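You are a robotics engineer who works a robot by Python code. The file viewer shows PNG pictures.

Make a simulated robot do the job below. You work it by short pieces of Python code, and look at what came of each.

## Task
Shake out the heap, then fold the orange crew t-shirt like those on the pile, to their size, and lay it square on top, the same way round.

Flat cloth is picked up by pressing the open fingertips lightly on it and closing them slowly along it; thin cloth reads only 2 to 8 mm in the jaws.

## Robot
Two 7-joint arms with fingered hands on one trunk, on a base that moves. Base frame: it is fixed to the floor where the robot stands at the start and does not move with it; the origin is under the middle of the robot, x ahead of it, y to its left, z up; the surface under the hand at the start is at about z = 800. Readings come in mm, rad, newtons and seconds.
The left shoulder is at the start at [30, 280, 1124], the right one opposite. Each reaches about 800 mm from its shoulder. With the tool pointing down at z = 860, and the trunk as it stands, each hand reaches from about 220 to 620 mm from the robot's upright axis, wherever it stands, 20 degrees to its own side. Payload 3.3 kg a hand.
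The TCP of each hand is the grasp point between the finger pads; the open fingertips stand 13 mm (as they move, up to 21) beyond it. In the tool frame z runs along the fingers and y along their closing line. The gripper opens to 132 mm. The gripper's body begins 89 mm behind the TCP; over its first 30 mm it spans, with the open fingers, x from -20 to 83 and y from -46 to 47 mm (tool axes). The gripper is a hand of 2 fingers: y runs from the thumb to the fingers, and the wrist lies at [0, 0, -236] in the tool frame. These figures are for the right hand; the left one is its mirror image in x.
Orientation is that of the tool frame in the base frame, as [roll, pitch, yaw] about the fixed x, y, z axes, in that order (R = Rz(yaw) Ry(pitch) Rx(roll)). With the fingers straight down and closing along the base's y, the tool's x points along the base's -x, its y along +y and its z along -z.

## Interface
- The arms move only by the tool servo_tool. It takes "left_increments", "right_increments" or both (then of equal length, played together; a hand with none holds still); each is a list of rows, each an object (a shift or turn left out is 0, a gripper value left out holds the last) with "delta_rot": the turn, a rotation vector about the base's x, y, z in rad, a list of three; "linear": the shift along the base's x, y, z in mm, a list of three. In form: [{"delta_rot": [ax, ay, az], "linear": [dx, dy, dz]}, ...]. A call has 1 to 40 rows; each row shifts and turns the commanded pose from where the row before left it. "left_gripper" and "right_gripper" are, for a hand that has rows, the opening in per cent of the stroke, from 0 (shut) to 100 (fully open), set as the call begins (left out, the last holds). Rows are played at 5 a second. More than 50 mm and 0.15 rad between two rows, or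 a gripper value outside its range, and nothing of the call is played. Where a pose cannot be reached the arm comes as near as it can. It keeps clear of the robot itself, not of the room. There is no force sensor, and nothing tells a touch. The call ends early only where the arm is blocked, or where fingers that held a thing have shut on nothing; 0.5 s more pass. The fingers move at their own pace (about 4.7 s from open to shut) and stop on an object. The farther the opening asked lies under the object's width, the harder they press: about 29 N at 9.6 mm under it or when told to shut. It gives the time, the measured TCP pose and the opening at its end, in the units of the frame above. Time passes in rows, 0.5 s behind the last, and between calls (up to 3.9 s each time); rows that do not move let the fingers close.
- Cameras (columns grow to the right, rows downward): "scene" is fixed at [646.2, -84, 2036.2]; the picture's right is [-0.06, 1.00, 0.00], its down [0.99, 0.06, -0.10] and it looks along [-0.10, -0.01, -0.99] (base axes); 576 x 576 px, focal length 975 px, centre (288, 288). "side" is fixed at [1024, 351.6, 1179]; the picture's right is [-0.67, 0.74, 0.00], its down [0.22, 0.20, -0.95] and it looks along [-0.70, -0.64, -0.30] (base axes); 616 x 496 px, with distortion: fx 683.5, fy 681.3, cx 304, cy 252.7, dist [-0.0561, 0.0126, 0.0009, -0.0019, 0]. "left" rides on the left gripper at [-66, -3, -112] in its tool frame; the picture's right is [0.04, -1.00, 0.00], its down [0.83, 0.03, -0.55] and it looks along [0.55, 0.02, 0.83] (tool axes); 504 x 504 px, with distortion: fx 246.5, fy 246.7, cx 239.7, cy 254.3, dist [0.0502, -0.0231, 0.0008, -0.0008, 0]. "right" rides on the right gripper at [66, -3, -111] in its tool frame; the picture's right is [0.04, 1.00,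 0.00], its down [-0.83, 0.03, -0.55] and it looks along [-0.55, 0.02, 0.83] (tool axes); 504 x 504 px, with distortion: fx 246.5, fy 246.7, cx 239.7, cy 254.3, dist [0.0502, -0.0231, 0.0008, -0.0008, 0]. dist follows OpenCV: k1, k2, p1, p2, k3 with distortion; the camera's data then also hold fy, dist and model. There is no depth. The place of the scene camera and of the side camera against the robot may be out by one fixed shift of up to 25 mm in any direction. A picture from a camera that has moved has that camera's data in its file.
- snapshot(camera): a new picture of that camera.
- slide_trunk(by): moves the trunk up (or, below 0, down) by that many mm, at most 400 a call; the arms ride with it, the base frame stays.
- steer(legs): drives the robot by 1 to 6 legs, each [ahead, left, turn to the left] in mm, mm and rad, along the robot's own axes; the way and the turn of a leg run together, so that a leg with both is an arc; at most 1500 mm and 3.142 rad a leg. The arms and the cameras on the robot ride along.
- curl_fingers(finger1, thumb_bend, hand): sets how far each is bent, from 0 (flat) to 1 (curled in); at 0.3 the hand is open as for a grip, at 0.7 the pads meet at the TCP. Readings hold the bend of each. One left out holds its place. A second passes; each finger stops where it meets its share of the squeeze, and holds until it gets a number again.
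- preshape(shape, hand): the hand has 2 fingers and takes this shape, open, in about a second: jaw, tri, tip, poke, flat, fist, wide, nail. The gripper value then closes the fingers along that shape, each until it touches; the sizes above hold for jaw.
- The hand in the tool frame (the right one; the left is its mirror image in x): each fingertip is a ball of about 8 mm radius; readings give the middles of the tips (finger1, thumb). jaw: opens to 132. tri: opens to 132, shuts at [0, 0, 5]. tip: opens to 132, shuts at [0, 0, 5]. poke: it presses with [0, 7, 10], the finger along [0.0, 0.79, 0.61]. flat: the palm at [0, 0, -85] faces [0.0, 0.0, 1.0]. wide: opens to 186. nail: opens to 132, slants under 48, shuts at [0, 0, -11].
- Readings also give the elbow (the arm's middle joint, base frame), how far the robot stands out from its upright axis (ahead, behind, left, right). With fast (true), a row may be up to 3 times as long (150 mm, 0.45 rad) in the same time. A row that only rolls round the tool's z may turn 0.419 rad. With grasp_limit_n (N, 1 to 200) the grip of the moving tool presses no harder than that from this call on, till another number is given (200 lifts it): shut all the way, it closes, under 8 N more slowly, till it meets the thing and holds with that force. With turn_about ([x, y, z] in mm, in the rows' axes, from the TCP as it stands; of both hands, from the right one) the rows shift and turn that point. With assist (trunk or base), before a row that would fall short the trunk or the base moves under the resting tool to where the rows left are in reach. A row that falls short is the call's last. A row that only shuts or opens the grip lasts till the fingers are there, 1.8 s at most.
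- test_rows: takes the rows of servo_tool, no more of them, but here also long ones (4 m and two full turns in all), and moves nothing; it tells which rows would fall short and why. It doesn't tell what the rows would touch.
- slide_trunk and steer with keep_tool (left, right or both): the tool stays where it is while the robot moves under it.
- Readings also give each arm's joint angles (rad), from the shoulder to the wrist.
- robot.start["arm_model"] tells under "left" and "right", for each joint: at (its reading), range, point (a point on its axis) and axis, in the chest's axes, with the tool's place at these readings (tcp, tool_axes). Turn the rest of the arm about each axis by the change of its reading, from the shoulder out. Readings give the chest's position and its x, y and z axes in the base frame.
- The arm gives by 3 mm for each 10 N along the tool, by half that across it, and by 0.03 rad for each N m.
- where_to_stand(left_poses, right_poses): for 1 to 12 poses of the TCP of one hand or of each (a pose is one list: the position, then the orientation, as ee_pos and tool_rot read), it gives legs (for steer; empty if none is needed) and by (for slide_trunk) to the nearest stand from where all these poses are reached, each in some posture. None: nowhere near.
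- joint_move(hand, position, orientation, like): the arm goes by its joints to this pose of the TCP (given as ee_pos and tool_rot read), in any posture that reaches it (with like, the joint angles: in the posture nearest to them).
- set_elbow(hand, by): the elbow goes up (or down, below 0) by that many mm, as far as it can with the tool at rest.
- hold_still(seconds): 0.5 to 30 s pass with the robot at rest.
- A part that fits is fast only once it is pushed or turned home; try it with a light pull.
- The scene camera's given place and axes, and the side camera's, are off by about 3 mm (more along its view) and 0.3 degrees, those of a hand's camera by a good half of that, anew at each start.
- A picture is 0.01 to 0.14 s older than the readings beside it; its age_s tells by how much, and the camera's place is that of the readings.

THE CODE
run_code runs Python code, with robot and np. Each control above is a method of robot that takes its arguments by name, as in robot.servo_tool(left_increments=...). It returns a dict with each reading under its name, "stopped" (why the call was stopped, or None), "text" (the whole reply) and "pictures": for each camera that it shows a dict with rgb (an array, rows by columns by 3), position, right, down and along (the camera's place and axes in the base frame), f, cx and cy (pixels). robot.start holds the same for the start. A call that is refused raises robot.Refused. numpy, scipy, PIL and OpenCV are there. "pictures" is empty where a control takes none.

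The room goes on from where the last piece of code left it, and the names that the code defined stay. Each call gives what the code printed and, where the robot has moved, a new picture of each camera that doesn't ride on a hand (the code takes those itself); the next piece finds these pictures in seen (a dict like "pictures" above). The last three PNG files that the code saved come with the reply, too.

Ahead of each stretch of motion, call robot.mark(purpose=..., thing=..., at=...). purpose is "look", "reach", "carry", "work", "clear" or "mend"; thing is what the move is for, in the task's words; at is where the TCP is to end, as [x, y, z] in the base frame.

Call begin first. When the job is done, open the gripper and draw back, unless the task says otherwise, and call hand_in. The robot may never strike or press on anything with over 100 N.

Request:
begin()

```text
The code runs in /workdir/runs/start0.
time_s: 0.0
left_ee_pos: [400.4, 86.8, 1020.5]
left_tool_rot: [3.14, 0.0, -3.142]
left_gripper_width: 131.8
left_shape: jaw
left_bend: [0.3, 0.3]
left_fingertips: [[0.1, 74.3, 5.2], [0.9, -74.5, 5.7]]
left_joint angles: [2.431, -0.024, -2.054, 1.41, -1.227, 0.874, -1.754]
left_elbow: [240.0, 248.0, 1325.0]
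right_ee_pos: [364.7, -245.0, 1128.1]
right_tool_rot: [3.142, -0.002, 3.14]
right_gripper_width: 131.8
right_shape: jaw
right_bend: [0.3, 0.3]
right_fingertips: [[0.4, 73.1, 4.7], [0.2, -74.3, 5.1]]
right_joint angles: [2.84, 0.222, -2.409, 1.543, -1.335, 1.162, 0.923]
right_elbow: [149.0, -326.0, 1387.0]
trunk travel left (down, up): [-406.0, 355.0]
robot x, y, heading: [-0.2, 1.2, 0.001]
stands out: [490.0, 280.0, 340.0, 400.0]
chest position: [14.5, -0.8, 1123.7]
chest axes: [[0.9986, 0.0001, -0.0532], [0.0, 1.0, 0.0007], [0.0532, -0.0007, 0.9986]]
at 0 s; pictures: scene, side
```

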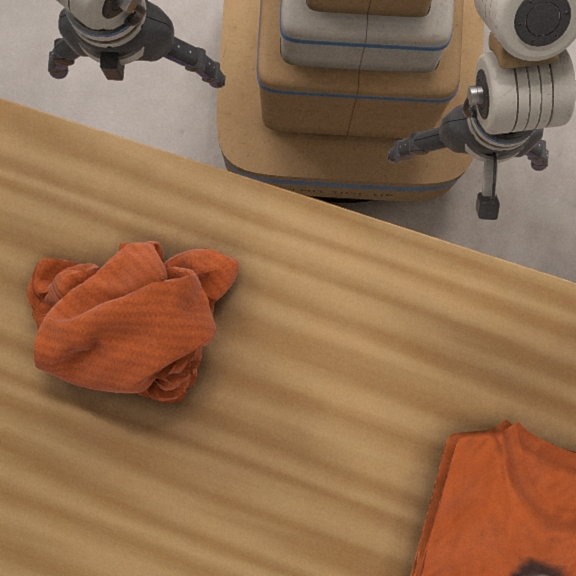

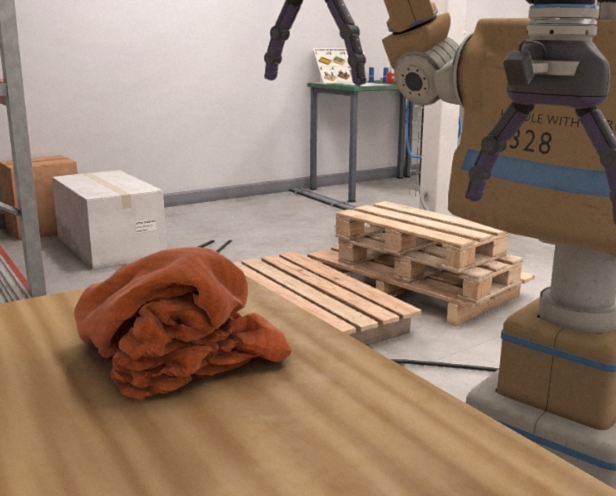

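```python
from PIL import Image
import cv2, json
print(robot.start.keys())
print(json.dumps(robot.start['arm_model'],default=str)[:3500])
P={}
for c in ['scene','side','left','right']:
    r=robot.snapshot(camera=c)
    p=r['pictures'][c]; P[c]=p
    print(c,{k:v for k,v in p.items() if k!='rgb'})
    Image.fromarray(p['rgb']).resize((1008,1008) if c!='side' else (1232,992),Image.LANCZOS).save(f'{c}0.png')
Image.open('left0.png').save('a.png');Image.open('right0.png').save('b.png');Image.open('scene0.png').save('c.png')
```

```text
dict_keys(['stopped', 'text', 'time_s', 'left_ee_pos', 'left_tool_rot', 'left_gripper_width', 'left_shape', 'left_bend', 'left_fingertips', 'left_joint angles', 'left_elbow', 'right_ee_pos', 'right_tool_rot', 'right_gripper_width', 'right_shape', 'right_bend', 'right_fingertips', 'right_joint angles', 'right_elbow', 'trunk travel left (down, up)', 'robot x, y, heading', 'stands out', 'chest position', 'chest axes', 'pictures', 'arm_model'])
{"left": {"at": [2.43177, -0.02478, -2.0539, 1.40988, -1.22679, 0.87476, -1.75458], "range": [[-1.15192, 2.96706], [-0.40143, 2.56563], [-2.56563, 2.56563], [0.03491, 2.51327], [-1.46608, 1.46608], [-2.00713, 2.00713], [-3.00197, 3.00197]], "point": [[15.9, 214.9, 0.7], [15.9, 281.0, 0.6], [72.6, 278.9, 67.1], [214.5, 248.8, 213.1], [317.9, 78.3, 197.8], [373.8, 88.2, 155.5], [376.9, 88.2, 100.6]], "axis": [[0.0, -1.0, 0.0007], [-0.7608, 0.0005, 0.649], [-0.6488, 0.0244, -0.7606], [0.6812, 0.4639, -0.5663], [-0.5861, -0.1178, -0.8016], [-0.1831, 0.983, -0.0106], [-0.0563, 0.0002, 0.9984]], "slides": [false, false, false, false, false, false, false], "tcp": [387.1, 88.2, -80.4], "tool_axes": [[-0.9984, -0.0007, -0.0563], [-0.0007, 1.0, -0.0003], [0.0563, -0.0002, -0.9984]]}, "right": {"at": [2.83948, 0.22235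, -2.40855, 1.54287, -1.33553, 1.16256, 0.92398], "range": [[-1.15192, 2.96706], [-0.40143, 2.56563], [-2.56563, 2.56563], [0.03491, 2.51327], [-1.46608, 1.46608], [-2.00713, 2.00713], [-3.00197, 3.00197]], "point": [[15.9, -213.4, 0.9], [15.9, -279.5, 1.0], [41.0, -298.7, 82.4], [120.8, -325.0, 270.3], [279.1, -203.8, 286.5], [332.3, -243.0, 261.3], [335.4, -243.1, 206.4]], "axis": [[0.0, -1.0, 0.0007], [0.9558, -0.0002, -0.2941], [0.2868, -0.2199, 0.9324], [-0.5913, 0.7251, 0.3529], [0.2657, -0.238, 0.9342], [0.6027, 0.7974, 0.0318], [0.0549, -0.0016, -0.9985]], "slides": [false, false, false, false, false, false, false], "tcp": [345.3, -243.4, 25.3], "tool_axes": [[-0.9985, 0.0011, -0.0549], [0.0012, 1.0, -0.0016], [0.0549, -0.0016, -0.9985]]}}
scene {'position': array([ 646.2,  -84. , 2036.2]), 'right': array([-0.0574,  0.9983,  0.    ]), 'down': array([ 0.9933,  0.0571, -0.1009]), 'along': array([-0.1007, -0.0058, -0.9949]), 'f': 975.2, 'cx': 288.0, 'cy': 288.0, 'age_s': 0.094}
side {'position': array([1024. ,  351.6, 1179. ]), 'right': array([-0.6749,  0.7379,  0.    ]), 'down': array([ 0.2195,  0.2007, -0.9548]), 'along': array([-0.7045, -0.6444, -0.2974]), 'f': 683.5, 'cx': 304.0, 'cy': 252.7, 'fy': 681.3, 'dist': array([-0.0561,  0.0126,  0.0009, -0.0019,  0.    ]), 'model': 'radial', 'age_s': 0.084}
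left {'position': array([ 467.7,   84.8, 1130.7]), 'right': array([-0.04  , -0.9992, -0.0014]), 'down': array([-0.8322,  0.0325,  0.5534]), 'along': array([-0.5529,  0.0233, -0.8329]), 'f': 246.5, 'cx': 239.7, 'cy': 254.3, 'fy': 246.7, 'dist': array([ 0.0502, -0.0231,  0.0008, -0.0008,  0.    ]), 'model': 'radial', 'age_s': 0.014}
right {'position': array([ 299.1, -248.3, 1240.2]), 'right': array([-3.980e-02,  9.992e-01,  2.000e-04]), 'down': array([0.8337, 0.0331, 0.5513]), 'along': array([ 0.5508,  0.0222, -0.8343]), 'f': 246.5, 'cx': 239.7, 'cy': 254.3, 'fy': 246.7, 'dist': array([ 0.0502, -0.0231,  0.0008, -0.0008,  0.    ]), 'model': 'radial', 'age_s': 0.018}
at 0 s; pictures: a.png, b.png, c.png
```

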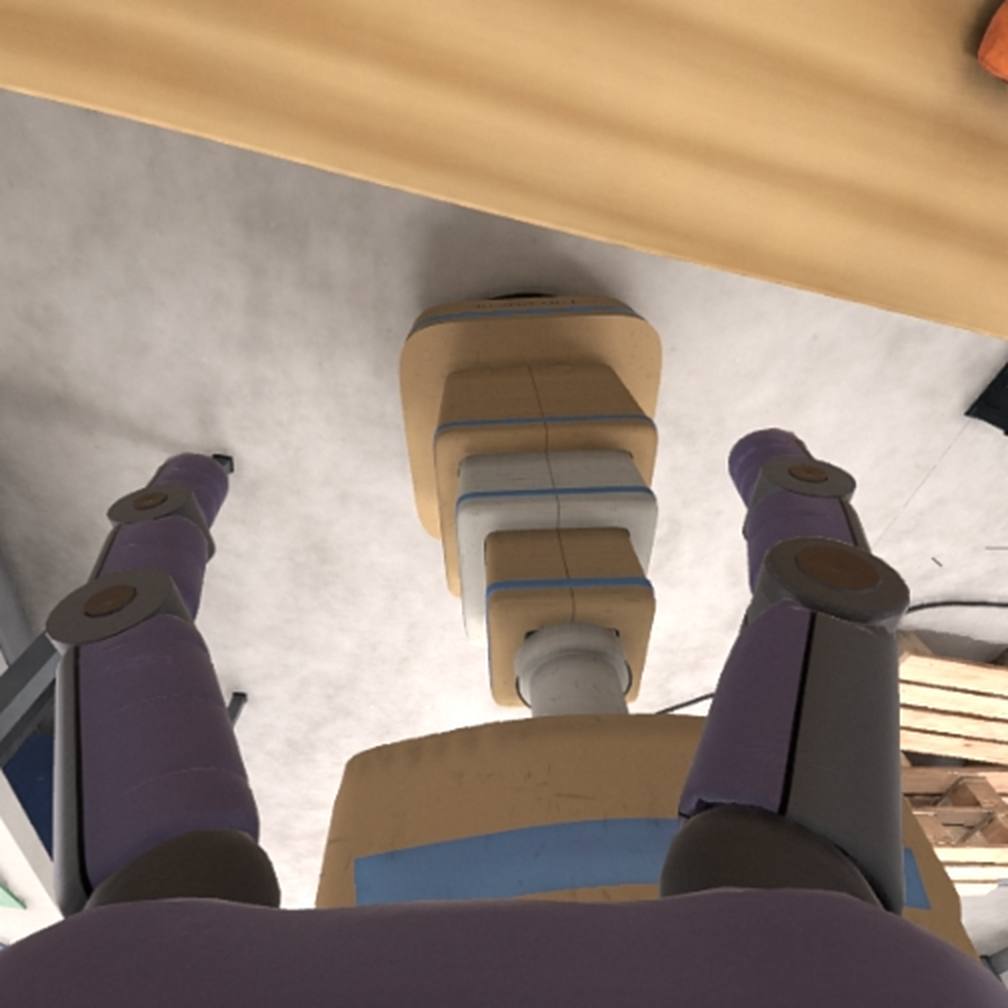

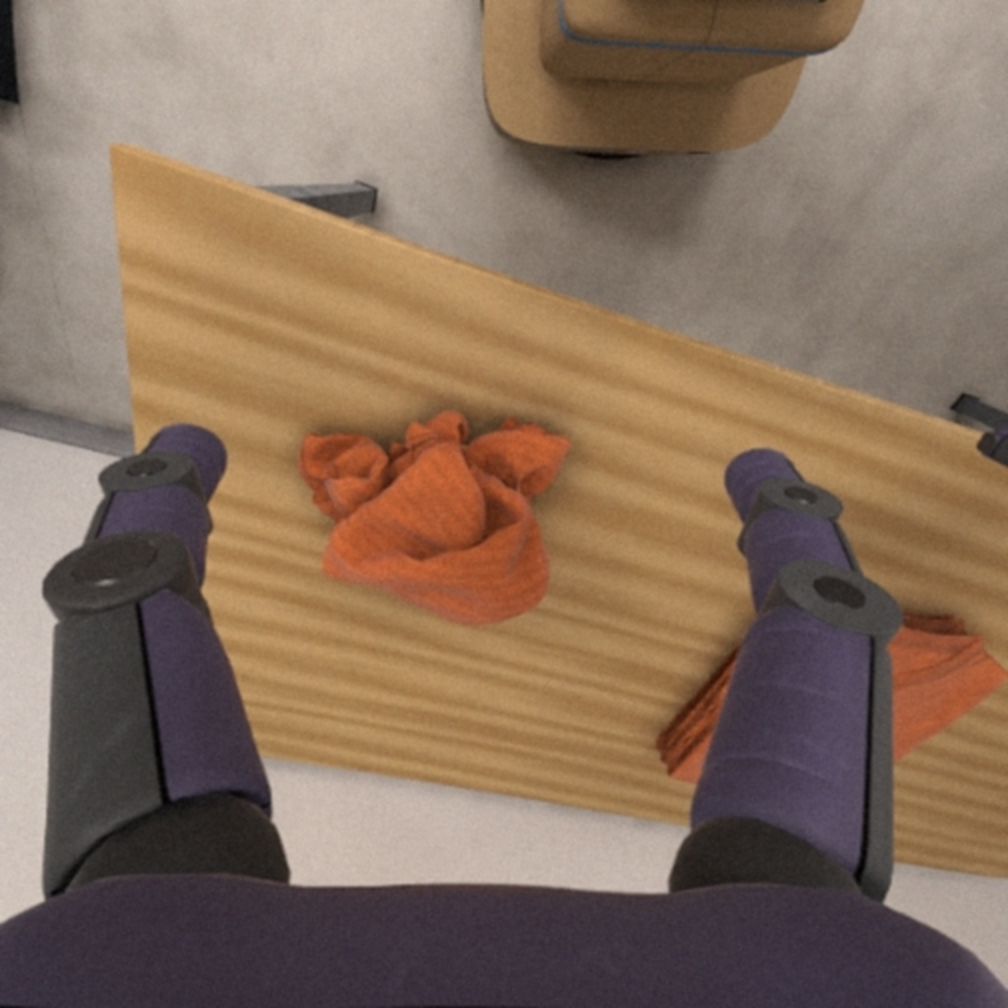

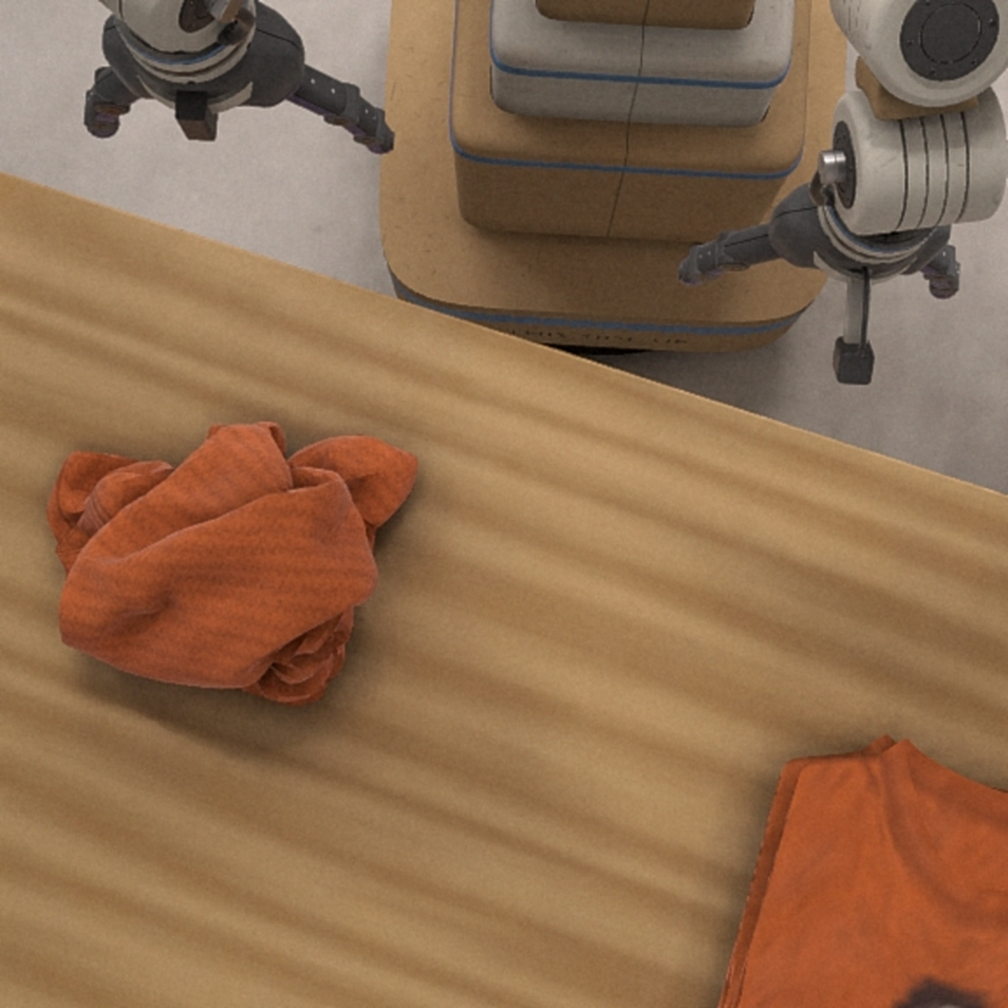

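```python
from scipy.spatial.transform import Rotation as Rot
def Kd(p):
    K=np.array([[p['f'],0,p['cx']],[0,p.get('fy',p['f']),p['cy']],[0,0,1.]])
    d=np.array(p['dist'],float) if 'dist' in p else np.zeros(5)
    return K,d
def Rc(p): return np.array([p['right'],p['down'],p['along']],float)
def ray(p,u,v):
    K,d=Kd(p)
    x=cv2.undistortPoints(np.array([[[u,v]]],float),K,d)[0,0]
    r=Rc(p).T@np.array([x[0],x[1],1]); return np.array(p['position'],float),r/np.linalg.norm(r)
def onz(p,u,v,z=800):
    o,r=ray(p,u,v); return o+r*(z-o[2])/r[2]
def proj(p,X):
    X=np.atleast_2d(np.array(X,float)); K,d=Kd(p)
    c=(X-np.array(p['position']))@Rc(p).T
    x=c[:,0]/c[:,2]; y=c[:,1]/c[:,2]; r2=x*x+y*y
    s=1+d[0]*r2+d[1]*r2*r2
    xd=x*s+2*d[2]*x*y+d[3]*(r2+2*x*x); yd=y*s+d[2]*(r2+2*y*y)+2*d[3]*x*y
    uv=np.stack([K[0,0]*xd+K[0,2],K[1,1]*yd+K[1,2]],1)
    uv[(c[:,2]<=1)|(r2>3.2)]=-1e4
    return uv
def tri(obs):
    A=np.zeros((3,3));b=np.zeros(3);L=[]
    for p,u,v in obs:
        o,r=ray(p,u,v); M=np.eye(3)-np.outer(r,r);A+=M;b+=M@o;L.append((o,M))
    X=np.linalg.solve(A,b); return X,[round(float(np.linalg.norm(M@(X-o))),1) for o,M in L]
np.set_printoptions(precision=1,suppress=True)
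s=P['scene'];r=P['right'];l=P['left'];sd=P['side']
print('edge scene',onz(s,0,99),onz(s,575,281))
print('edge right',[onz(r,u/2,v/2) for u,v in [(112,146),(950,420),(265,757),(1000,875),(135,450)]])
print('edge left',[onz(l,u/2,v/2) for u,v in [(0,90),(1000,337)]])
print('side',[onz(sd,u,v) for u,v in [(0,303),(245,277),(616,483)]])
print('pile',[onz(s,u,v,820) for u,v in [(448,437),(510,422),(412,574)]])
print('pile r',[onz(r,u/2,v/2,815) for u,v in [(660,745),(700,782),(1003,680),(955,620)]])
print('heap',[onz(s,u,v,820) for u,v in [(238,262),(40,260),(180,400),(35,365)]])
print(tri([(s,238,262),(sd,290,351),(r,285,220)]))
```

```text
edge scene [ 296.1 -479.   800. ] [491.1 273.6 800. ]
edge right [array([ 292.8, -508.1,  800. ]), array([472.6, 199.8, 800. ]), array([1066.2, -551.9,  800. ]), array([1431. ,  849.2,  800. ]), array([ 534.5, -574.4,  800. ])]
edge left [array([513.1, 327. , 800. ]), array([ 367.1, -244.5,  800. ])]
side [array([ 627.4, -636.6,  800. ]), array([ 294. , -449.9,  800. ]), array([452.9, 211.3, 800. ])]
pile [array([696.3, 116.7, 820. ]), array([673.6, 192.5, 820. ]), array([863.8,  79.7, 820. ])]
pile r [array([987.6,  47. , 815. ]), array([1083.4,  132.8,  815. ]), array([818.2, 453. , 815. ]), array([714.2, 330.1, 815. ])]
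heap [array([ 493.9, -155.7,  820. ]), array([ 505.7, -404.4,  820. ]), array([ 670. , -216.7,  820. ]), array([ 637.3, -399.7,  820. ])]
(array([ 493.7, -156.2,  827.7]), [1.5, 0.9, 1.3])
at 0 s; pictures: none, as the robot has not moved
```

```python
TH=np.arctan2(-195,752.6)
A=np.array([np.cos(TH),np.sin(TH),0]);B=np.array([-np.sin(TH),np.cos(TH),0]);Z=np.array([0,0,1.])
def W(a,b,z): return a*A+b*B+z*Z
def T(X):
    X=np.array(X,float); return np.array([X@A,X@B,X[2]])
def ortho(p,a0=350,a1=1250,b0=-500,b1=900,z=800,sc=1.0,grid=100,name=None):
    # robot's view: up = +a, left = +b
    H=int((a1-a0)*sc);Wd=int((b1-b0)*sc)
    aa=a1-(np.arange(H)+.5)/sc; bb=b1-(np.arange(Wd)+.5)/sc
    BB,AA=np.meshgrid(bb,aa)
    X=AA.reshape(-1,1)*A+BB.reshape(-1,1)*B+z*Z
    uv=proj(p,X).astype(np.float32)
    im=cv2.remap(p['rgb'],uv[:,0].reshape(H,Wd),uv[:,1].reshape(H,Wd),cv2.INTER_CUBIC)
    im=np.ascontiguousarray(im)
    if grid:
        ov=im.copy()
        for a in range(int(np.ceil(a0/grid)*grid),int(a1),grid):
            y=int((a1-a)*sc);cv2.line(ov,(0,y),(Wd,y),(255,255,255),1)
        for b in range(int(np.ceil(b0/grid)*grid),int(b1),grid):
            x=int((b1-b)*sc);cv2.line(ov,(x,0),(x,H),(255,255,255),1)
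        im=cv2.addWeighted(im,.75,ov,.25,0)
        for a in range(int(np.ceil(a0/grid)*grid),int(a1),grid):
            y=int((a1-a)*sc);cv2.putText(im,str(a),(2,y-2),0,.4,(0,255,255),1)
        for b in range(int(np.ceil(b0/grid)*grid),int(b1),grid):
            x=int((b1-b)*sc);cv2.putText(im,str(b),(x+2,12),0,.4,(0,255,255),1)
    if name: Image.fromarray(im).save(name)
    return im
ortho(s,z=810,name='a.png');ortho(r,z=810,b1=1300,sc=.8,name='b.png')
Image.open('side0.png').save('c.png')
print(np.degrees(TH), T(s['position']),T(sd['position']))
```

```text
-14.526000166907272 [ 646.6   80.8 2036.2] [ 903.1  597.2 1179. ]
at 0 s; pictures: a.png, b.png, c.png
```

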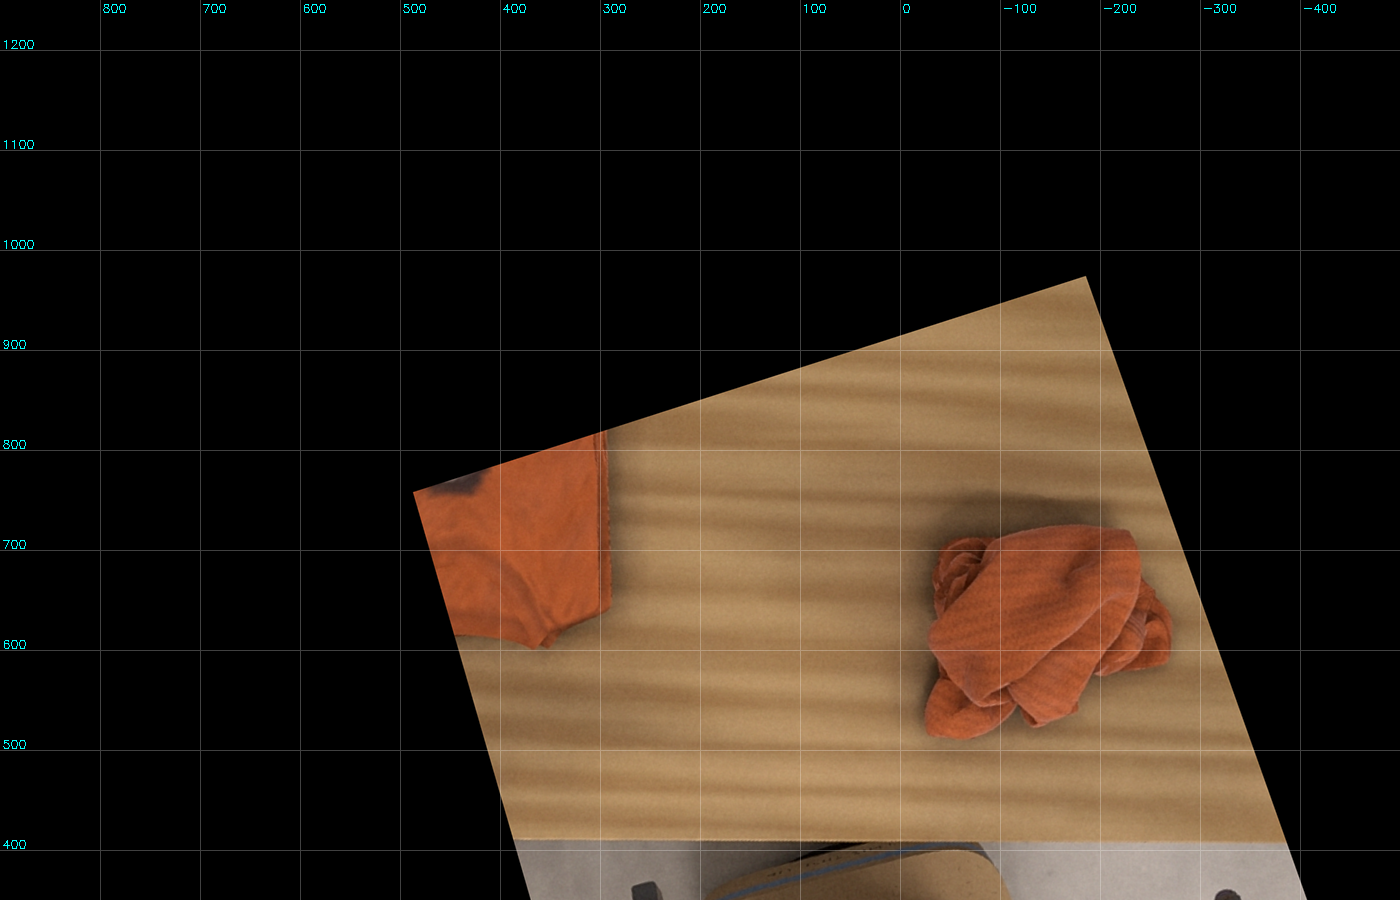

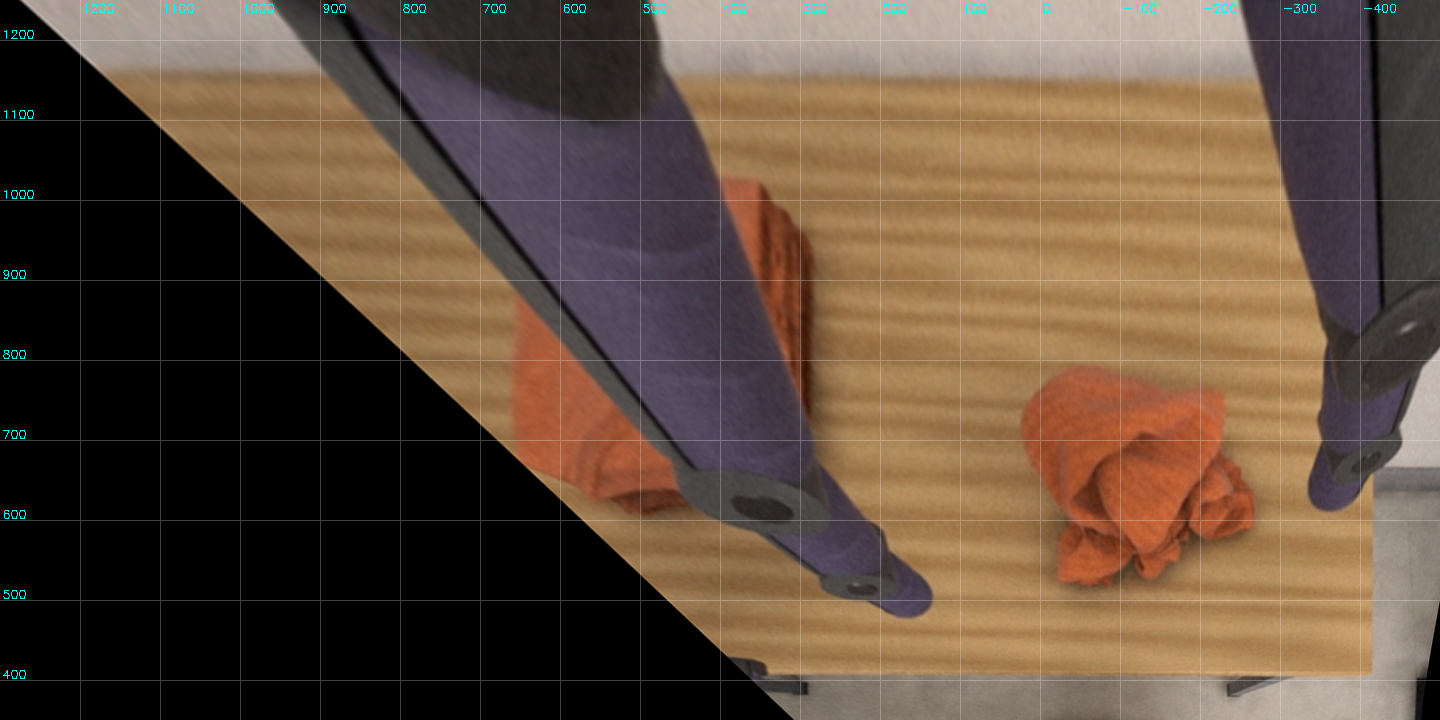

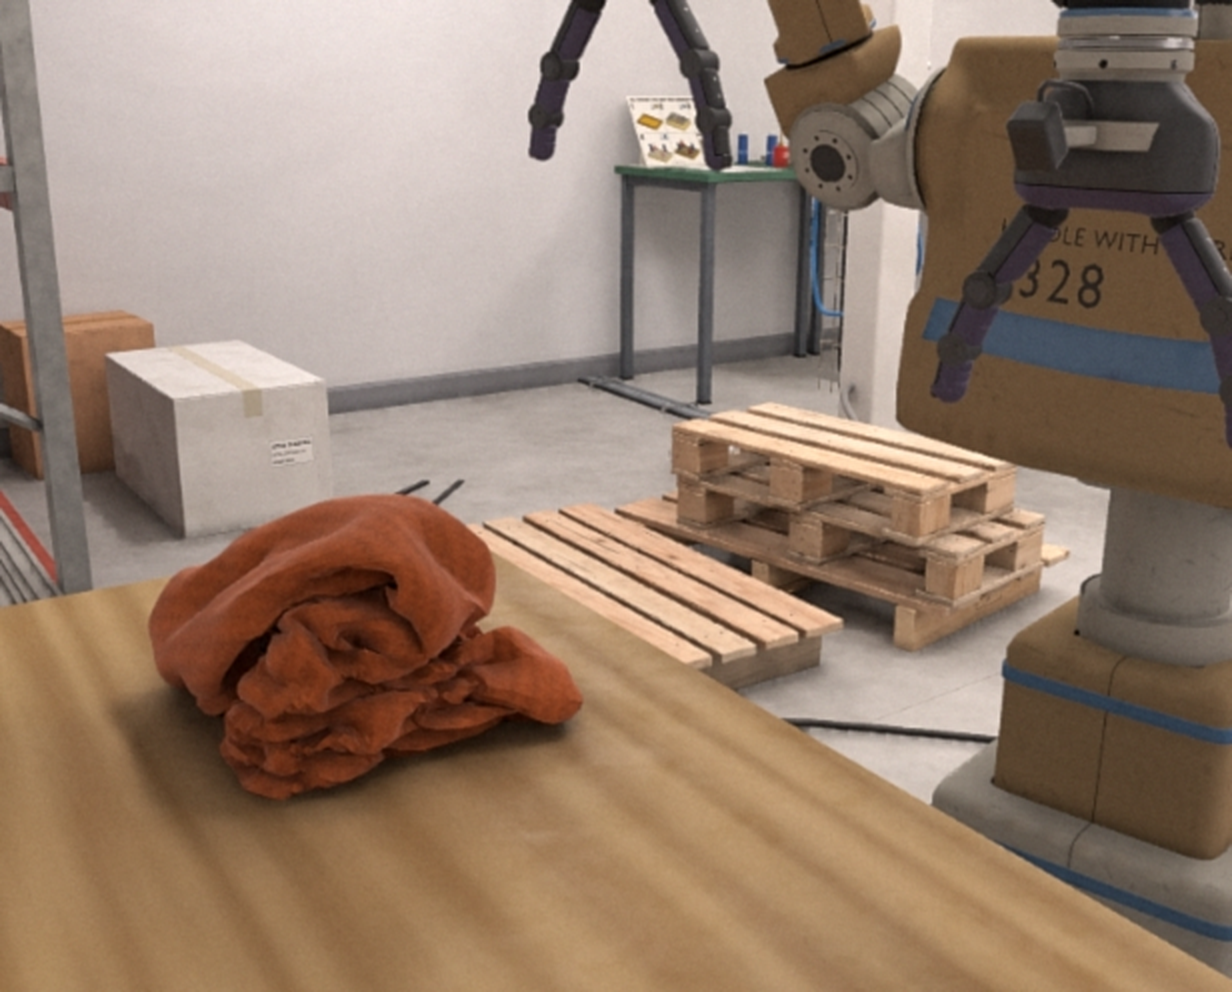

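```python
k=576/1008
for n,(a,b) in {'st1R':((455,150),(655,427)),'st1L':((803,160),(437,435)),'st2R':((492,68),(655,495)),'st2L':((785,78),(458,503)),'st1mid':((628,166),(545,419)),'st2mid':((640,80),(557,489)),'basefront':((615,330),(530,312))}.items():
    print(n,tri([(s,a[0]*k,a[1]*k),(l,b[0]/2,b[1]/2)]))
print('feet',T(onz(r,368/2,198/2,0)),T(onz(r,960/2,405/2,0)))
# chest from side cam at y
for uv in [(897,425),(955,40),(1230,505),(1110,490),(1005,665),(935,795)]:
    o,d=ray(sd,uv[0]/2,uv[1]/2); print(uv,[o+d*(x-o[0])/d[0] for x in (80,130,180)])
print('chest left cam',[ (lambda o,d:[o+d*(z-o[2])/d[2] for z in (850,900,950)])(*ray(l,u/2,v/2)) for u,v in [(570,715),(350,760)]])
print('heap top',tri([(s,195,272),(sd,247,285)]), tri([(s,40,365),(sd,76,315),(r,163,285)]))
print(robot.start['text'])
```

```text
st1R (array([ 152.7, -159.6,  456.6]), [1.3, 1.3])
st1L (array([129.1, 173.2, 408. ]), [6.4, 6.4])
st2R (array([ 119.2, -125.9,  589.6]), [1.7, 1.7])
st2L (array([106.7, 131.3, 573. ]), [2.5, 2.5])
st1mid (array([157.5,   2.8, 435.3]), [7.5, 7.5])
st2mid (array([120. ,   1.1, 573.8]), [6.3, 6.3])
basefront (array([281.6,  10.9, 280.7]), [2.2, 2.2])
feet [ 454.1 -378.6    0. ] [ 467.3 1171.4    0. ]
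(897, 425) [array([  80. , -196.4,  914.9]), array([ 130. , -167.3,  928.9]), array([ 180. , -138.3,  942.9])]
(955, 40) [array([  80. , -167. , 1211.4]), array([ 130. , -139.5, 1209.6]), array([ 180. , -112. , 1207.9])]
(1230, 505) [array([ 80. ,  69.2, 903.1]), array([130. ,  84.1, 917.7]), array([180. ,  99.1, 932.4])]
(1110, 490) [array([ 80. , -16.3, 896.6]), array([130. ,   3.2, 911.5]), array([180. ,  22.6, 926.5])]
(1005, 665) [array([ 80. , -84.8, 737.3]), array([130. , -61.7, 760.7]), array([180. , -38.5, 784.1])]
(935, 795) [array([  80. , -136.1,  601.8]), array([ 130. , -110.3,  632.3]), array([180. , -84.4, 662.9])]
chest left cam [[array([ 47.2,  17.3, 850. ]), array([122.1,  29.3, 900. ]), array([197. ,  41.3, 950. ])], [array([-18.1, 235.5, 850. ]), array([ 68.5, 208.6, 900. ]), array([155. , 181.8, 950. ])]]
heap top (array([ 519.4, -199.7,  907.8]), [0.2, 0.2]) (array([ 636.2, -388.2,  852.6]), [3.1, 0.4, 3.0])
time_s: 0.0
left_ee_pos: [400.4, 86.8, 1020.5]
left_tool_rot: [3.14, 0.0, -3.142]
left_gripper_width: 131.8
left_shape: jaw
left_bend: [0.3, 0.3]
left_fingertips: [[0.1, 74.3, 5.2], [0.9, -74.5, 5.7]]
left_joint angles: [2.431, -0.024, -2.054, 1.41, -1.227, 0.874, -1.754]
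left_elbow: [240.0, 248.0, 1325.0]
right_ee_pos: [364.7, -245.0, 1128.1]
right_tool_rot: [3.142, -0.002, 3.14]
right_gripper_width: 131.8
right_shape: jaw
right_bend: [0.3, 0.3]
right_fingertips: [[0.4, 73.1, 4.7], [0.2, -74.3, 5.1]]
right_joint angles: [2.84, 0.222, -2.409, 1.543, -1.335, 1.162, 0.923]
right_elbow: [149.0, -326.0, 1387.0]
trunk travel left (down, up): [-406.0, 355.0]
robot x, y, heading: [-0.2, 1.2, 0.001]
stands out: [490.0, 280.0, 340.0, 400.0]
chest position: [14.5, -0.8, 1123.7]
chest axes: [[0.9986, 0.0001, -0.0532], [0.0, 1.0, 0.0007], [0.0532, -0.0007, 0.9986]]
at 0 s; pictures: none, as the robot has not moved
```

```python
def avg(cam,n=6):
    ps=[robot.snapshot(camera=cam)['pictures'][cam] for _ in range(n)]
    p=dict(ps[-1]); p['rgb']=np.mean([q['rgb'].astype(float) for q in ps],0).round().astype(np.uint8); return p
def crop(p,u0,v0,u1,v1,name,sc=4,gam=1.0,ticks=True):
    im=p['rgb'][v0:v1,u0:u1].astype(np.float32)/255
    im=cv2.resize(im,None,fx=sc,fy=sc,interpolation=cv2.INTER_CUBIC)
    im=(np.clip(im,0,1)**gam*255).astype(np.uint8).copy()
    if ticks:
        st=20 if sc>=3 else 50
        for u in range(-(-u0//st)*st,u1,st):
            x=int((u-u0+.5)*sc);cv2.line(im,(x,0),(x,6),(0,255,255),1);cv2.putText(im,str(u),(x-12,18),0,.4,(0,255,255),1)
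        for v in range(-(-v0//st)*st,v1,st):
            y=int((v-v0+.5)*sc);cv2.line(im,(0,y),(6,y),(0,255,255),1);cv2.putText(im,str(v),(8,y+4),0,.4,(0,255,255),1)
    Image.fromarray(im).save(name); return im
s=avg('scene');sd=avg('side');r=avg('right')
crop(s,15,225,255,420,'a.png',5,.8);crop(sd,60,235,305,410,'b.png',5,.7);crop(r,140,195,300,320,'c.png',7,.8)
```

```text
at 0 s; pictures: a.png, b.png, c.png
```

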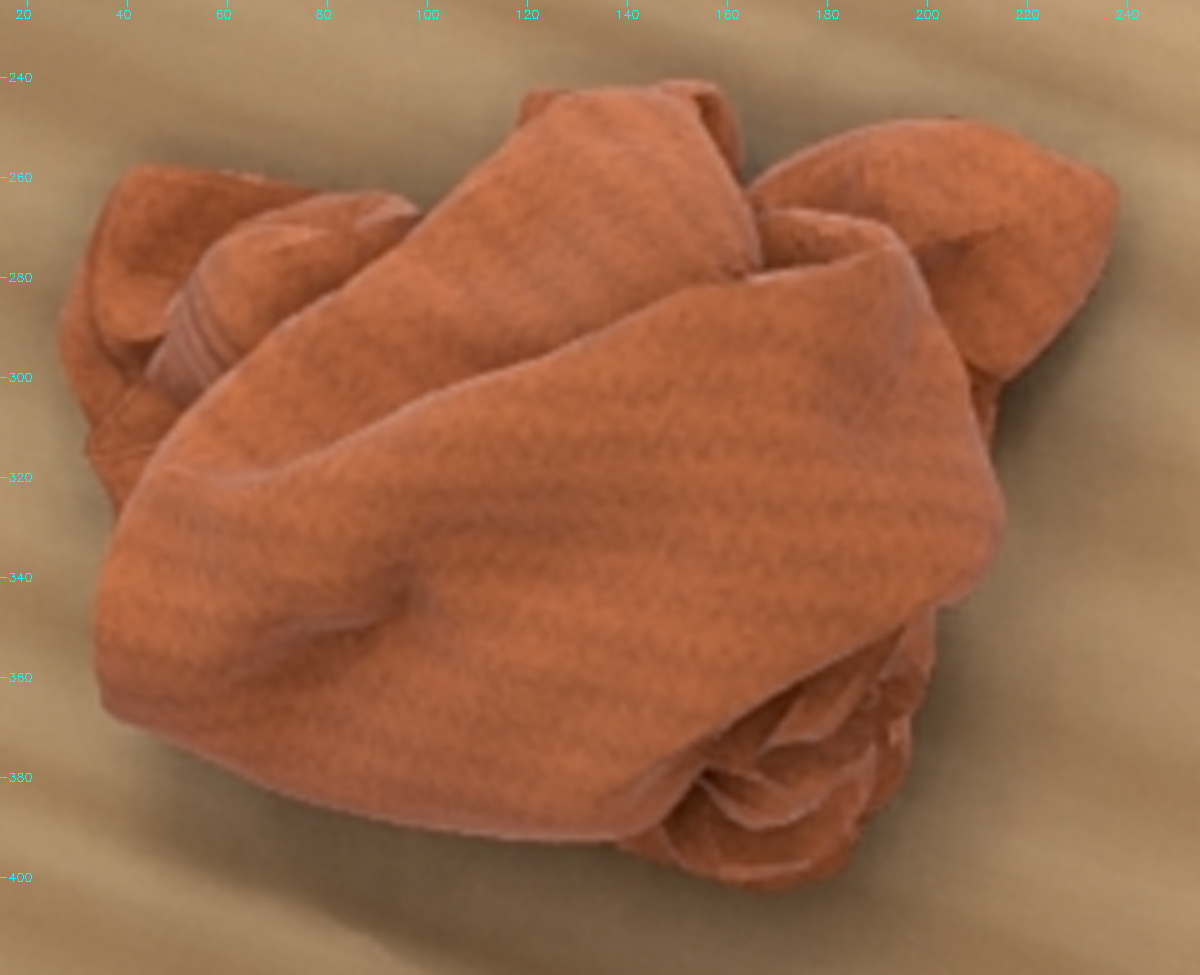

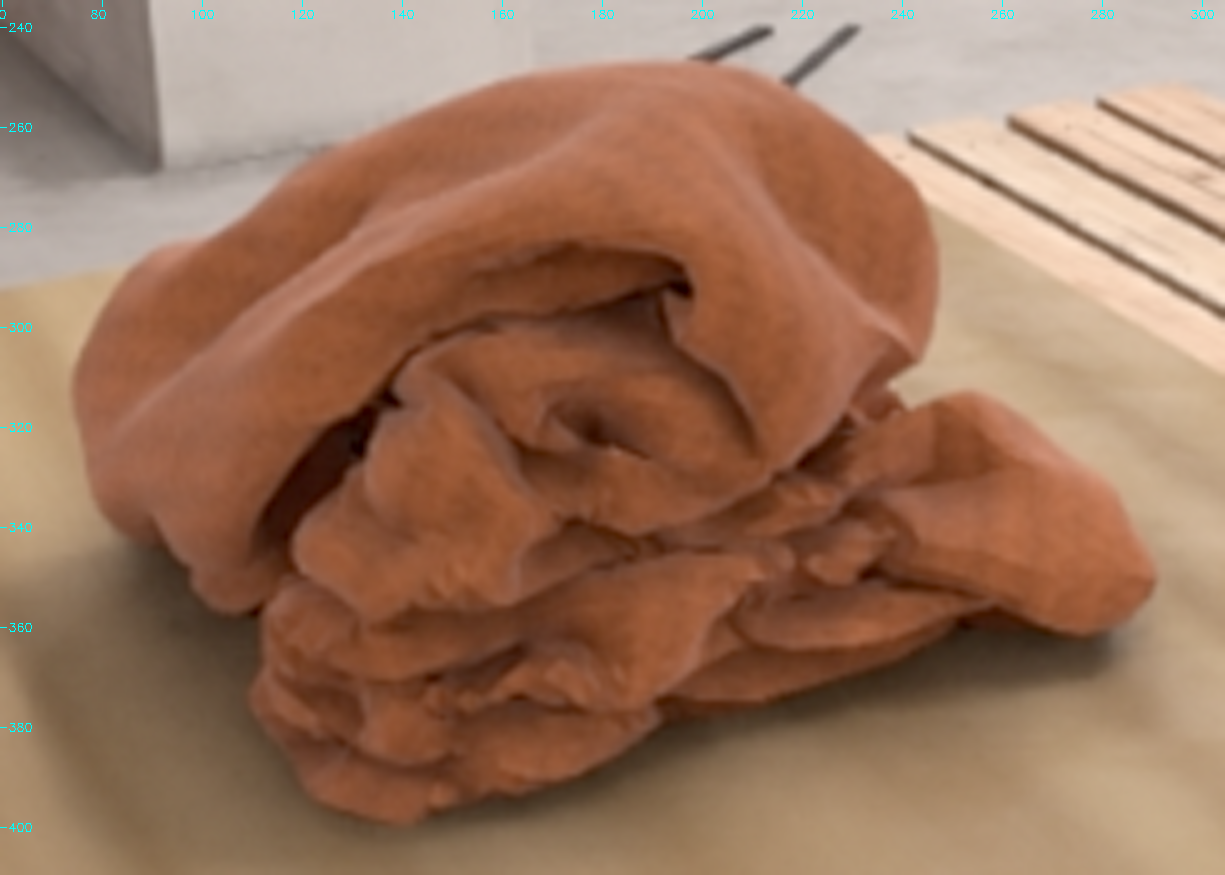

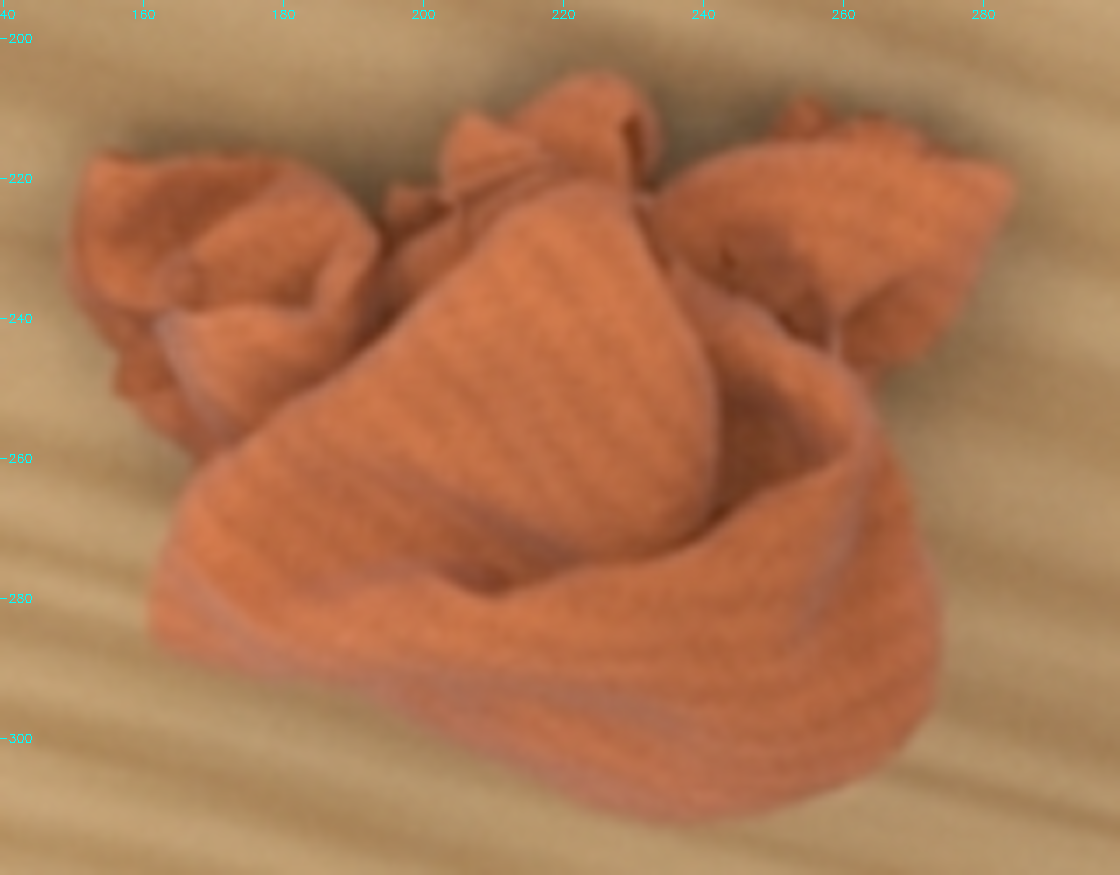

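```python
ST={}
def upd(r):
    for k,v in r.items():
        if k not in('pictures','text'): ST[k]=v
    return r
upd(robot.start)
def Rz(t): return Rot.from_rotvec([0,0,t]).as_matrix()
RT=Rz(TH)
R0={'right':np.diag([-1.,1,-1]),'left':np.diag([1.,-1,-1])}
def ori(h,yaw=0,tilt=0,roll=0):
    # table frame: hand down with camera on the robot's side; tilt>0 points fingers forward; roll>0 points fingers to its left; then yaw about z (deg)
    return RT@Rz(np.radians(yaw))@Rot.from_rotvec([0,-np.radians(tilt),0]).as_matrix()@Rot.from_rotvec([np.radians(roll),0,0]).as_matrix()@R0[h]
def cur(h): return np.array(ST[h+'_ee_pos'],float),Rot.from_euler('xyz',ST[h+'_tool_rot']).as_matrix()
def status():
    for h in('left','right'):
        p,R=cur(h);print(h,'T',T(p),'dir',np.round(T(R[:,2]),2).tolist(),'close',np.round(T(R[:,1]),2).tolist(),'w',ST[h+'_gripper_width'],'q',np.round(ST[h+'_joint angles'],2).tolist(),'elbow',T(ST[h+'_elbow']))
    x=ST['robot x, y, heading'];print('base',T([x[0],x[1],0]),round(np.degrees(x[2]-TH),1),'chest',T(ST['chest position']),'trunk',ST['trunk travel left (down, up)'],'t',ST['time_s'],'stopped',ST.get('stopped'))
def drive_to(a,b,hd=0,**kw):
    x,y,t=ST['robot x, y, heading'];g=W(a,b,0);dt=TH+np.radians(hd)-t
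    d=Rz(-t)[:2,:2]@(g[:2]-[x,y])
    V=np.eye(2) if abs(dt)<1e-4 else np.array([[np.sin(dt),np.cos(dt)-1],[1-np.cos(dt),np.sin(dt)]])/dt
    v=np.linalg.solve(V,d)
    r=upd(robot.steer(legs=[[float(v[0]),float(v[1]),float(dt)]],**kw));return r
robot.mark(purpose='reach',thing='heap',at=W(565,-295,1128).tolist())
r_=drive_to(195,-50);print(r_['text']);status()
```

```text
time_s: 2.3
left_ee_pos: [583.1, -122.0, 1020.2]
left_tool_rot: [3.14, -0.002, 2.88]
left_gripper_width: 131.8
left_shape: jaw
left_bend: [0.3, 0.3]
left_fingertips: [[0.1, 74.3, 5.2], [0.9, -74.5, 5.7]]
left_joint angles: [2.431, -0.028, -2.058, 1.405, -1.227, 0.878, -1.759]
left_elbow: [469.0, 75.0, 1325.0]
right_ee_pos: [462.3, -433.5, 1127.8]
right_tool_rot: [-3.141, -0.003, 2.878]
right_gripper_width: 131.8
right_shape: jaw
right_bend: [0.3, 0.3]
right_fingertips: [[0.4, 73.1, 4.7], [0.2, -74.3, 5.1]]
right_joint angles: [2.838, 0.222, -2.412, 1.539, -1.335, 1.166, 0.922]
right_elbow: [233.0, -455.0, 1387.0]
trunk travel left (down, up): [-406.0, 355.0]
robot x, y, heading: [174.4, -99.2, -0.265]
stands out: [490.0, 300.0, 340.0, 400.0]
chest position: [187.2, -106.7, 1123.6]
chest axes: [[0.9645, -0.2587, -0.0537], [0.2591, 0.9658, 0.0009], [0.0516, -0.0148, 0.9986]]
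left T [ 595.1   28.2 1020.2] dir [-0.0, 0.0, -1.0] close [0.01, 1.0, 0.0] w 131.8 q [2.43, -0.03, -2.06, 1.4, -1.23, 0.88, -1.76] elbow [ 435.2  190.2 1325. ]
right T [ 556.3 -303.7 1127.8] dir [-0.0, -0.0, -1.0] close [0.01, 1.0, -0.0] w 131.8 q [2.84, 0.22, -2.41, 1.54, -1.34, 1.17, 0.92] elbow [ 339.7 -382.  1387. ]
base [193.7 -52.3   0. ] -0.7 chest [ 208.   -56.3 1123.6] trunk [-406.0, 355.0] t 2.3 stopped None
at 2 s; pictures: scene, side
```

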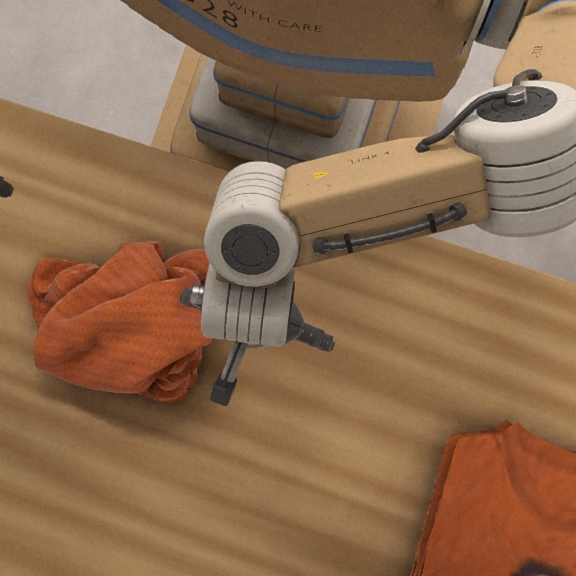

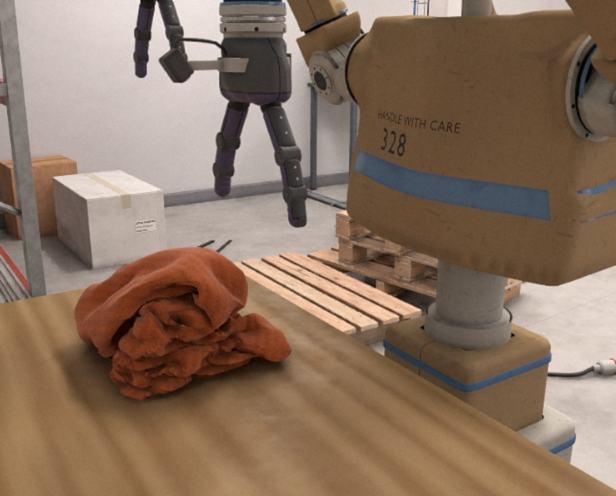

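```python
def plan(ways,speed=45,rot=0.14,start=None,nmin=1):
    """ways: list of dicts {hand:(posT,R or None), 'n':rows (opt), 'v':speed}. returns rows for each hand"""
    hands=[h for h in('left','right') if any(h in w for w in ways)]
    st={h:(start[h] if start and h in start else cur(h)) for h in hands}
    rows={h:[] for h in hands}
    for w in ways:
        n=nmin;tg={}
        for h in hands:
            p,R=st[h]
            if h in w:
                g=W(*w[h][0]) if w[h][0] is not None else p; G=w[h][1] if w[h][1] is not None else R
            else: g,G=p,R
            rv=Rot.from_matrix(G@R.T).as_rotvec();tg[h]=(g,G,g-p,rv)
            n=max(n,int(np.ceil(np.linalg.norm(g-p)/w.get('v',speed))),int(np.ceil(np.linalg.norm(rv)/w.get('rot',rot))))
        n=max(n,w.get('n',0))
        for h in hands:
            g,G,d,rv=tg[h]
            rows[h]+=[{'linear':(d/n).tolist(),'delta_rot':(rv/n).tolist()} for _ in range(n)]
            st[h]=(g,G)
    return rows
def test(ways,**kw):
    rows=plan(ways,speed=kw.pop('speed',1e4),rot=kw.pop('rot',1.0),**kw)
    r=robot.test_rows(**{h+'_increments':v for h,v in rows.items()});print(r['text']);return r
def play(rows,grip={},**kw):
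    n=len(next(iter(rows.values())))
    for i in range(0,n,40):
        a={h+'_increments':v[i:i+40] for h,v in rows.items()}
        if i==0:
            for h,g in grip.items(): a[h+'_gripper']=g
        r=upd(robot.servo_tool(**a,**kw))
        if r['stopped']: print('STOPPED',r['stopped']);break
    return r
def go(ways,grip={},speed=45,rot=0.14,start=None,**kw):
    return play(plan(ways,speed,rot,start),grip,**kw)
ways=[{'left':((620,235,1080),ori('left',-90))},{'left':((640,430,1100),ori('left',0))}]
print(np.round(Rot.from_matrix(ori('left',-90)@cur('left')[1].T).as_rotvec(),2).tolist())
test(ways);
```

```text
[-0.0, -0.0, 1.58]
left hand would fall short: row 3, 4 (row 3: joint 3, 5 at its end (1 is at the shoulder); short by 50.0 mm and 0.401 rad; another posture of the arm reaches the last pose; with assist the robot looks for a place from which the rows are in reach)
left fingertips at the last pose, as now bent (base frame): [[707.0, 186.0, 1096.0], [745.0, 330.0, 1096.0]]
at 2 s; pictures: scene, side
```

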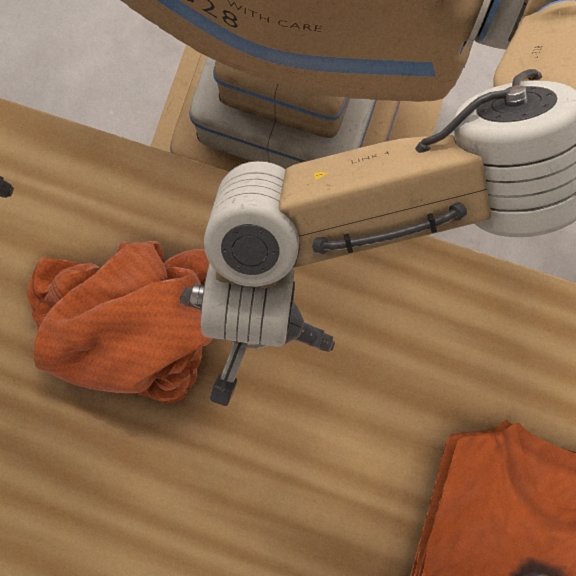

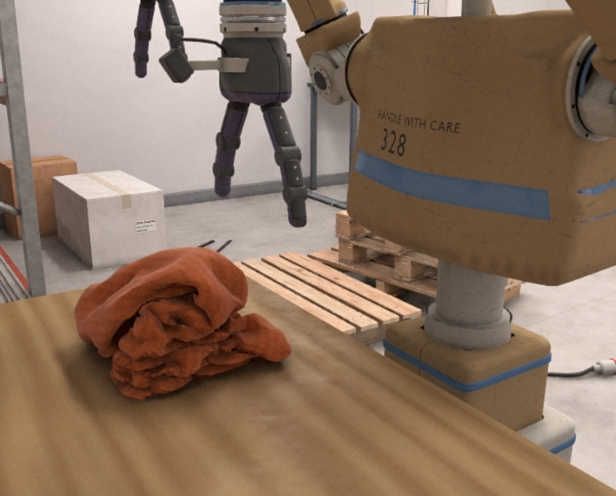

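```python
from scipy.optimize import least_squares
AM=robot.start['arm_model']
def rv2m(ax,t):
    x,y,z=ax;Kk=np.array([[0,-z,y],[z,0,-x],[-y,x,0]]);return np.eye(3)+np.sin(t)*Kk+(1-np.cos(t))*Kk@Kk
for h in AM:
    m=AM[h];m['_ax']=[np.array(a)/np.linalg.norm(a) for a in m['axis']];m['_pt']=np.array(m['point']);m['_rg']=np.array(m['range'])
def fk(h,q):
    m=AM[h];R=np.eye(3);t=np.zeros(3);pts=[];axs=[]
    for i in range(7):
        pts.append(R@m['_pt'][i]+t);axs.append(R@m['_ax'][i])
        Ri=rv2m(m['_ax'][i],q[i]-m['at'][i]);t=t+R@(m['_pt'][i]-Ri@m['_pt'][i]);R=R@Ri
    return R@np.array(m['tcp'])+t,R@np.array(m['tool_axes']).T,np.array(pts),np.array(axs)
def chest(): return np.array(ST['chest position']),np.array(ST['chest axes']).T
c,C=chest()
for h in AM:
    p,R,pts,axs=fk(h,ST[h+'_joint angles']);print(c+C@p-cur(h)[0],np.abs(C@R-cur(h)[1]).max())
def ik(h,pos,R,q0,ch=None,mar=0.03,it=60):
    c,C=ch or chest();pc=C.T@(pos-c);Rc_=C.T@R;rg=AM[h]['_rg'];q=np.clip(np.array(q0,float),rg[:,0]+mar,rg[:,1]-mar)
    for i in range(it):
        p,Rr,pts,axs=fk(h,q);e=np.r_[(pc-p)/300,Rot.from_matrix(Rc_@Rr.T).as_rotvec()]
        if np.linalg.norm(e)<2e-3: break
        J=np.vstack([np.cross(axs,p-pts).T/300,axs.T]);free=np.ones(7,bool)
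        for _ in range(3):
            Jf=J*free;dq=Jf.T@np.linalg.solve(Jf@Jf.T+2e-3*np.eye(6),e)
            bad=((q<=rg[:,0]+mar+1e-6)&(dq<0))|((q>=rg[:,1]-mar-1e-6)&(dq>0))
            if not (bad&free).any(): break
            free&=~bad
        dq*=min(1,.4/(np.abs(dq).max()+1e-9));q=np.clip(q+dq,rg[:,0]+mar,rg[:,1]-mar)
    return q,np.linalg.norm(e)
print(np.round(fk('left',[0,0,0,0.035,0,0,0])[2]),fk('left',[0,0,0,0.035,0,0,0])[0])
seeds=[[2.43,-.03,-2.06,1.4,-1.23,.88,1.39],[1,0.6,-1,1.2,-1,1,0],[.5,.3,0,1.2,0,0,0],[.8,1,-1.2,1.2,0,-1,0],[.8,1,-1.2,1.2,0,1,0]]
c,C=chest()
for dz in (0,100,200):
  for tilt in (0,30,50,70):
    out=[]
    for a in range(450,1000,50):
        best=min((ik('left',W(a,150,805),ori('left',0,tilt),q,(c+[0,0,dz],C)) for q in seeds),key=lambda x:x[1])
        out.append(a if best[1]<5e-3 else '---')
    print(dz,tilt,out)
```

```text
[-3.3  1.6  2. ] 0.003102386889882231
[-3.5  1.8  2.3] 0.0028617201115156794
[[  16.  215.    1.]
 [  16.  281.    1.]
 [  16.  281.  -87.]
 [  45.  281. -290.]
 [  25.  281. -489.]
 [  27.  281. -560.]
 [  30.  280. -615.]] [  36.6  280.3 -796.2]
0 0 [450, 500, 550, 600, 650, 700, 750, '---', '---', '---', '---']
0 30 ['---', '---', 550, 600, 650, 700, 750, 800, 850, '---', '---']
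0 50 ['---', '---', '---', 600, 650, 700, 750, 800, 850, 900, '---']
0 70 [450, 500, 550, 600, 650, 700, 750, 800, 850, 900, 950]
100 0 [450, 500, 550, 600, 650, 700, 750, '---', '---', '---', '---']
100 30 [450, 500, 550, 600, 650, 700, 750, 800, 850, '---', '---']
100 50 [450, 500, 550, 600, 650, 700, 750, 800, 850, '---', '---']
100 70 [450, 500, 550, 600, 650, 700, 750, 800, 850, '---', '---']
200 0 [450, 500, 550, 600, 650, 700, '---', '---', '---', '---', '---']
200 30 [450, 500, 550, 600, 650, 700, 750, 800, '---', '---', '---']
200 50 [450, 500, 550, 600, 650, 700, 750, 800, '---', '---', '---']
200 70 [450, 500, 550, 600, 650, 700, 750, '---', '---', '---', '---']
at 2 s; pictures: none, as the robot has not moved
```

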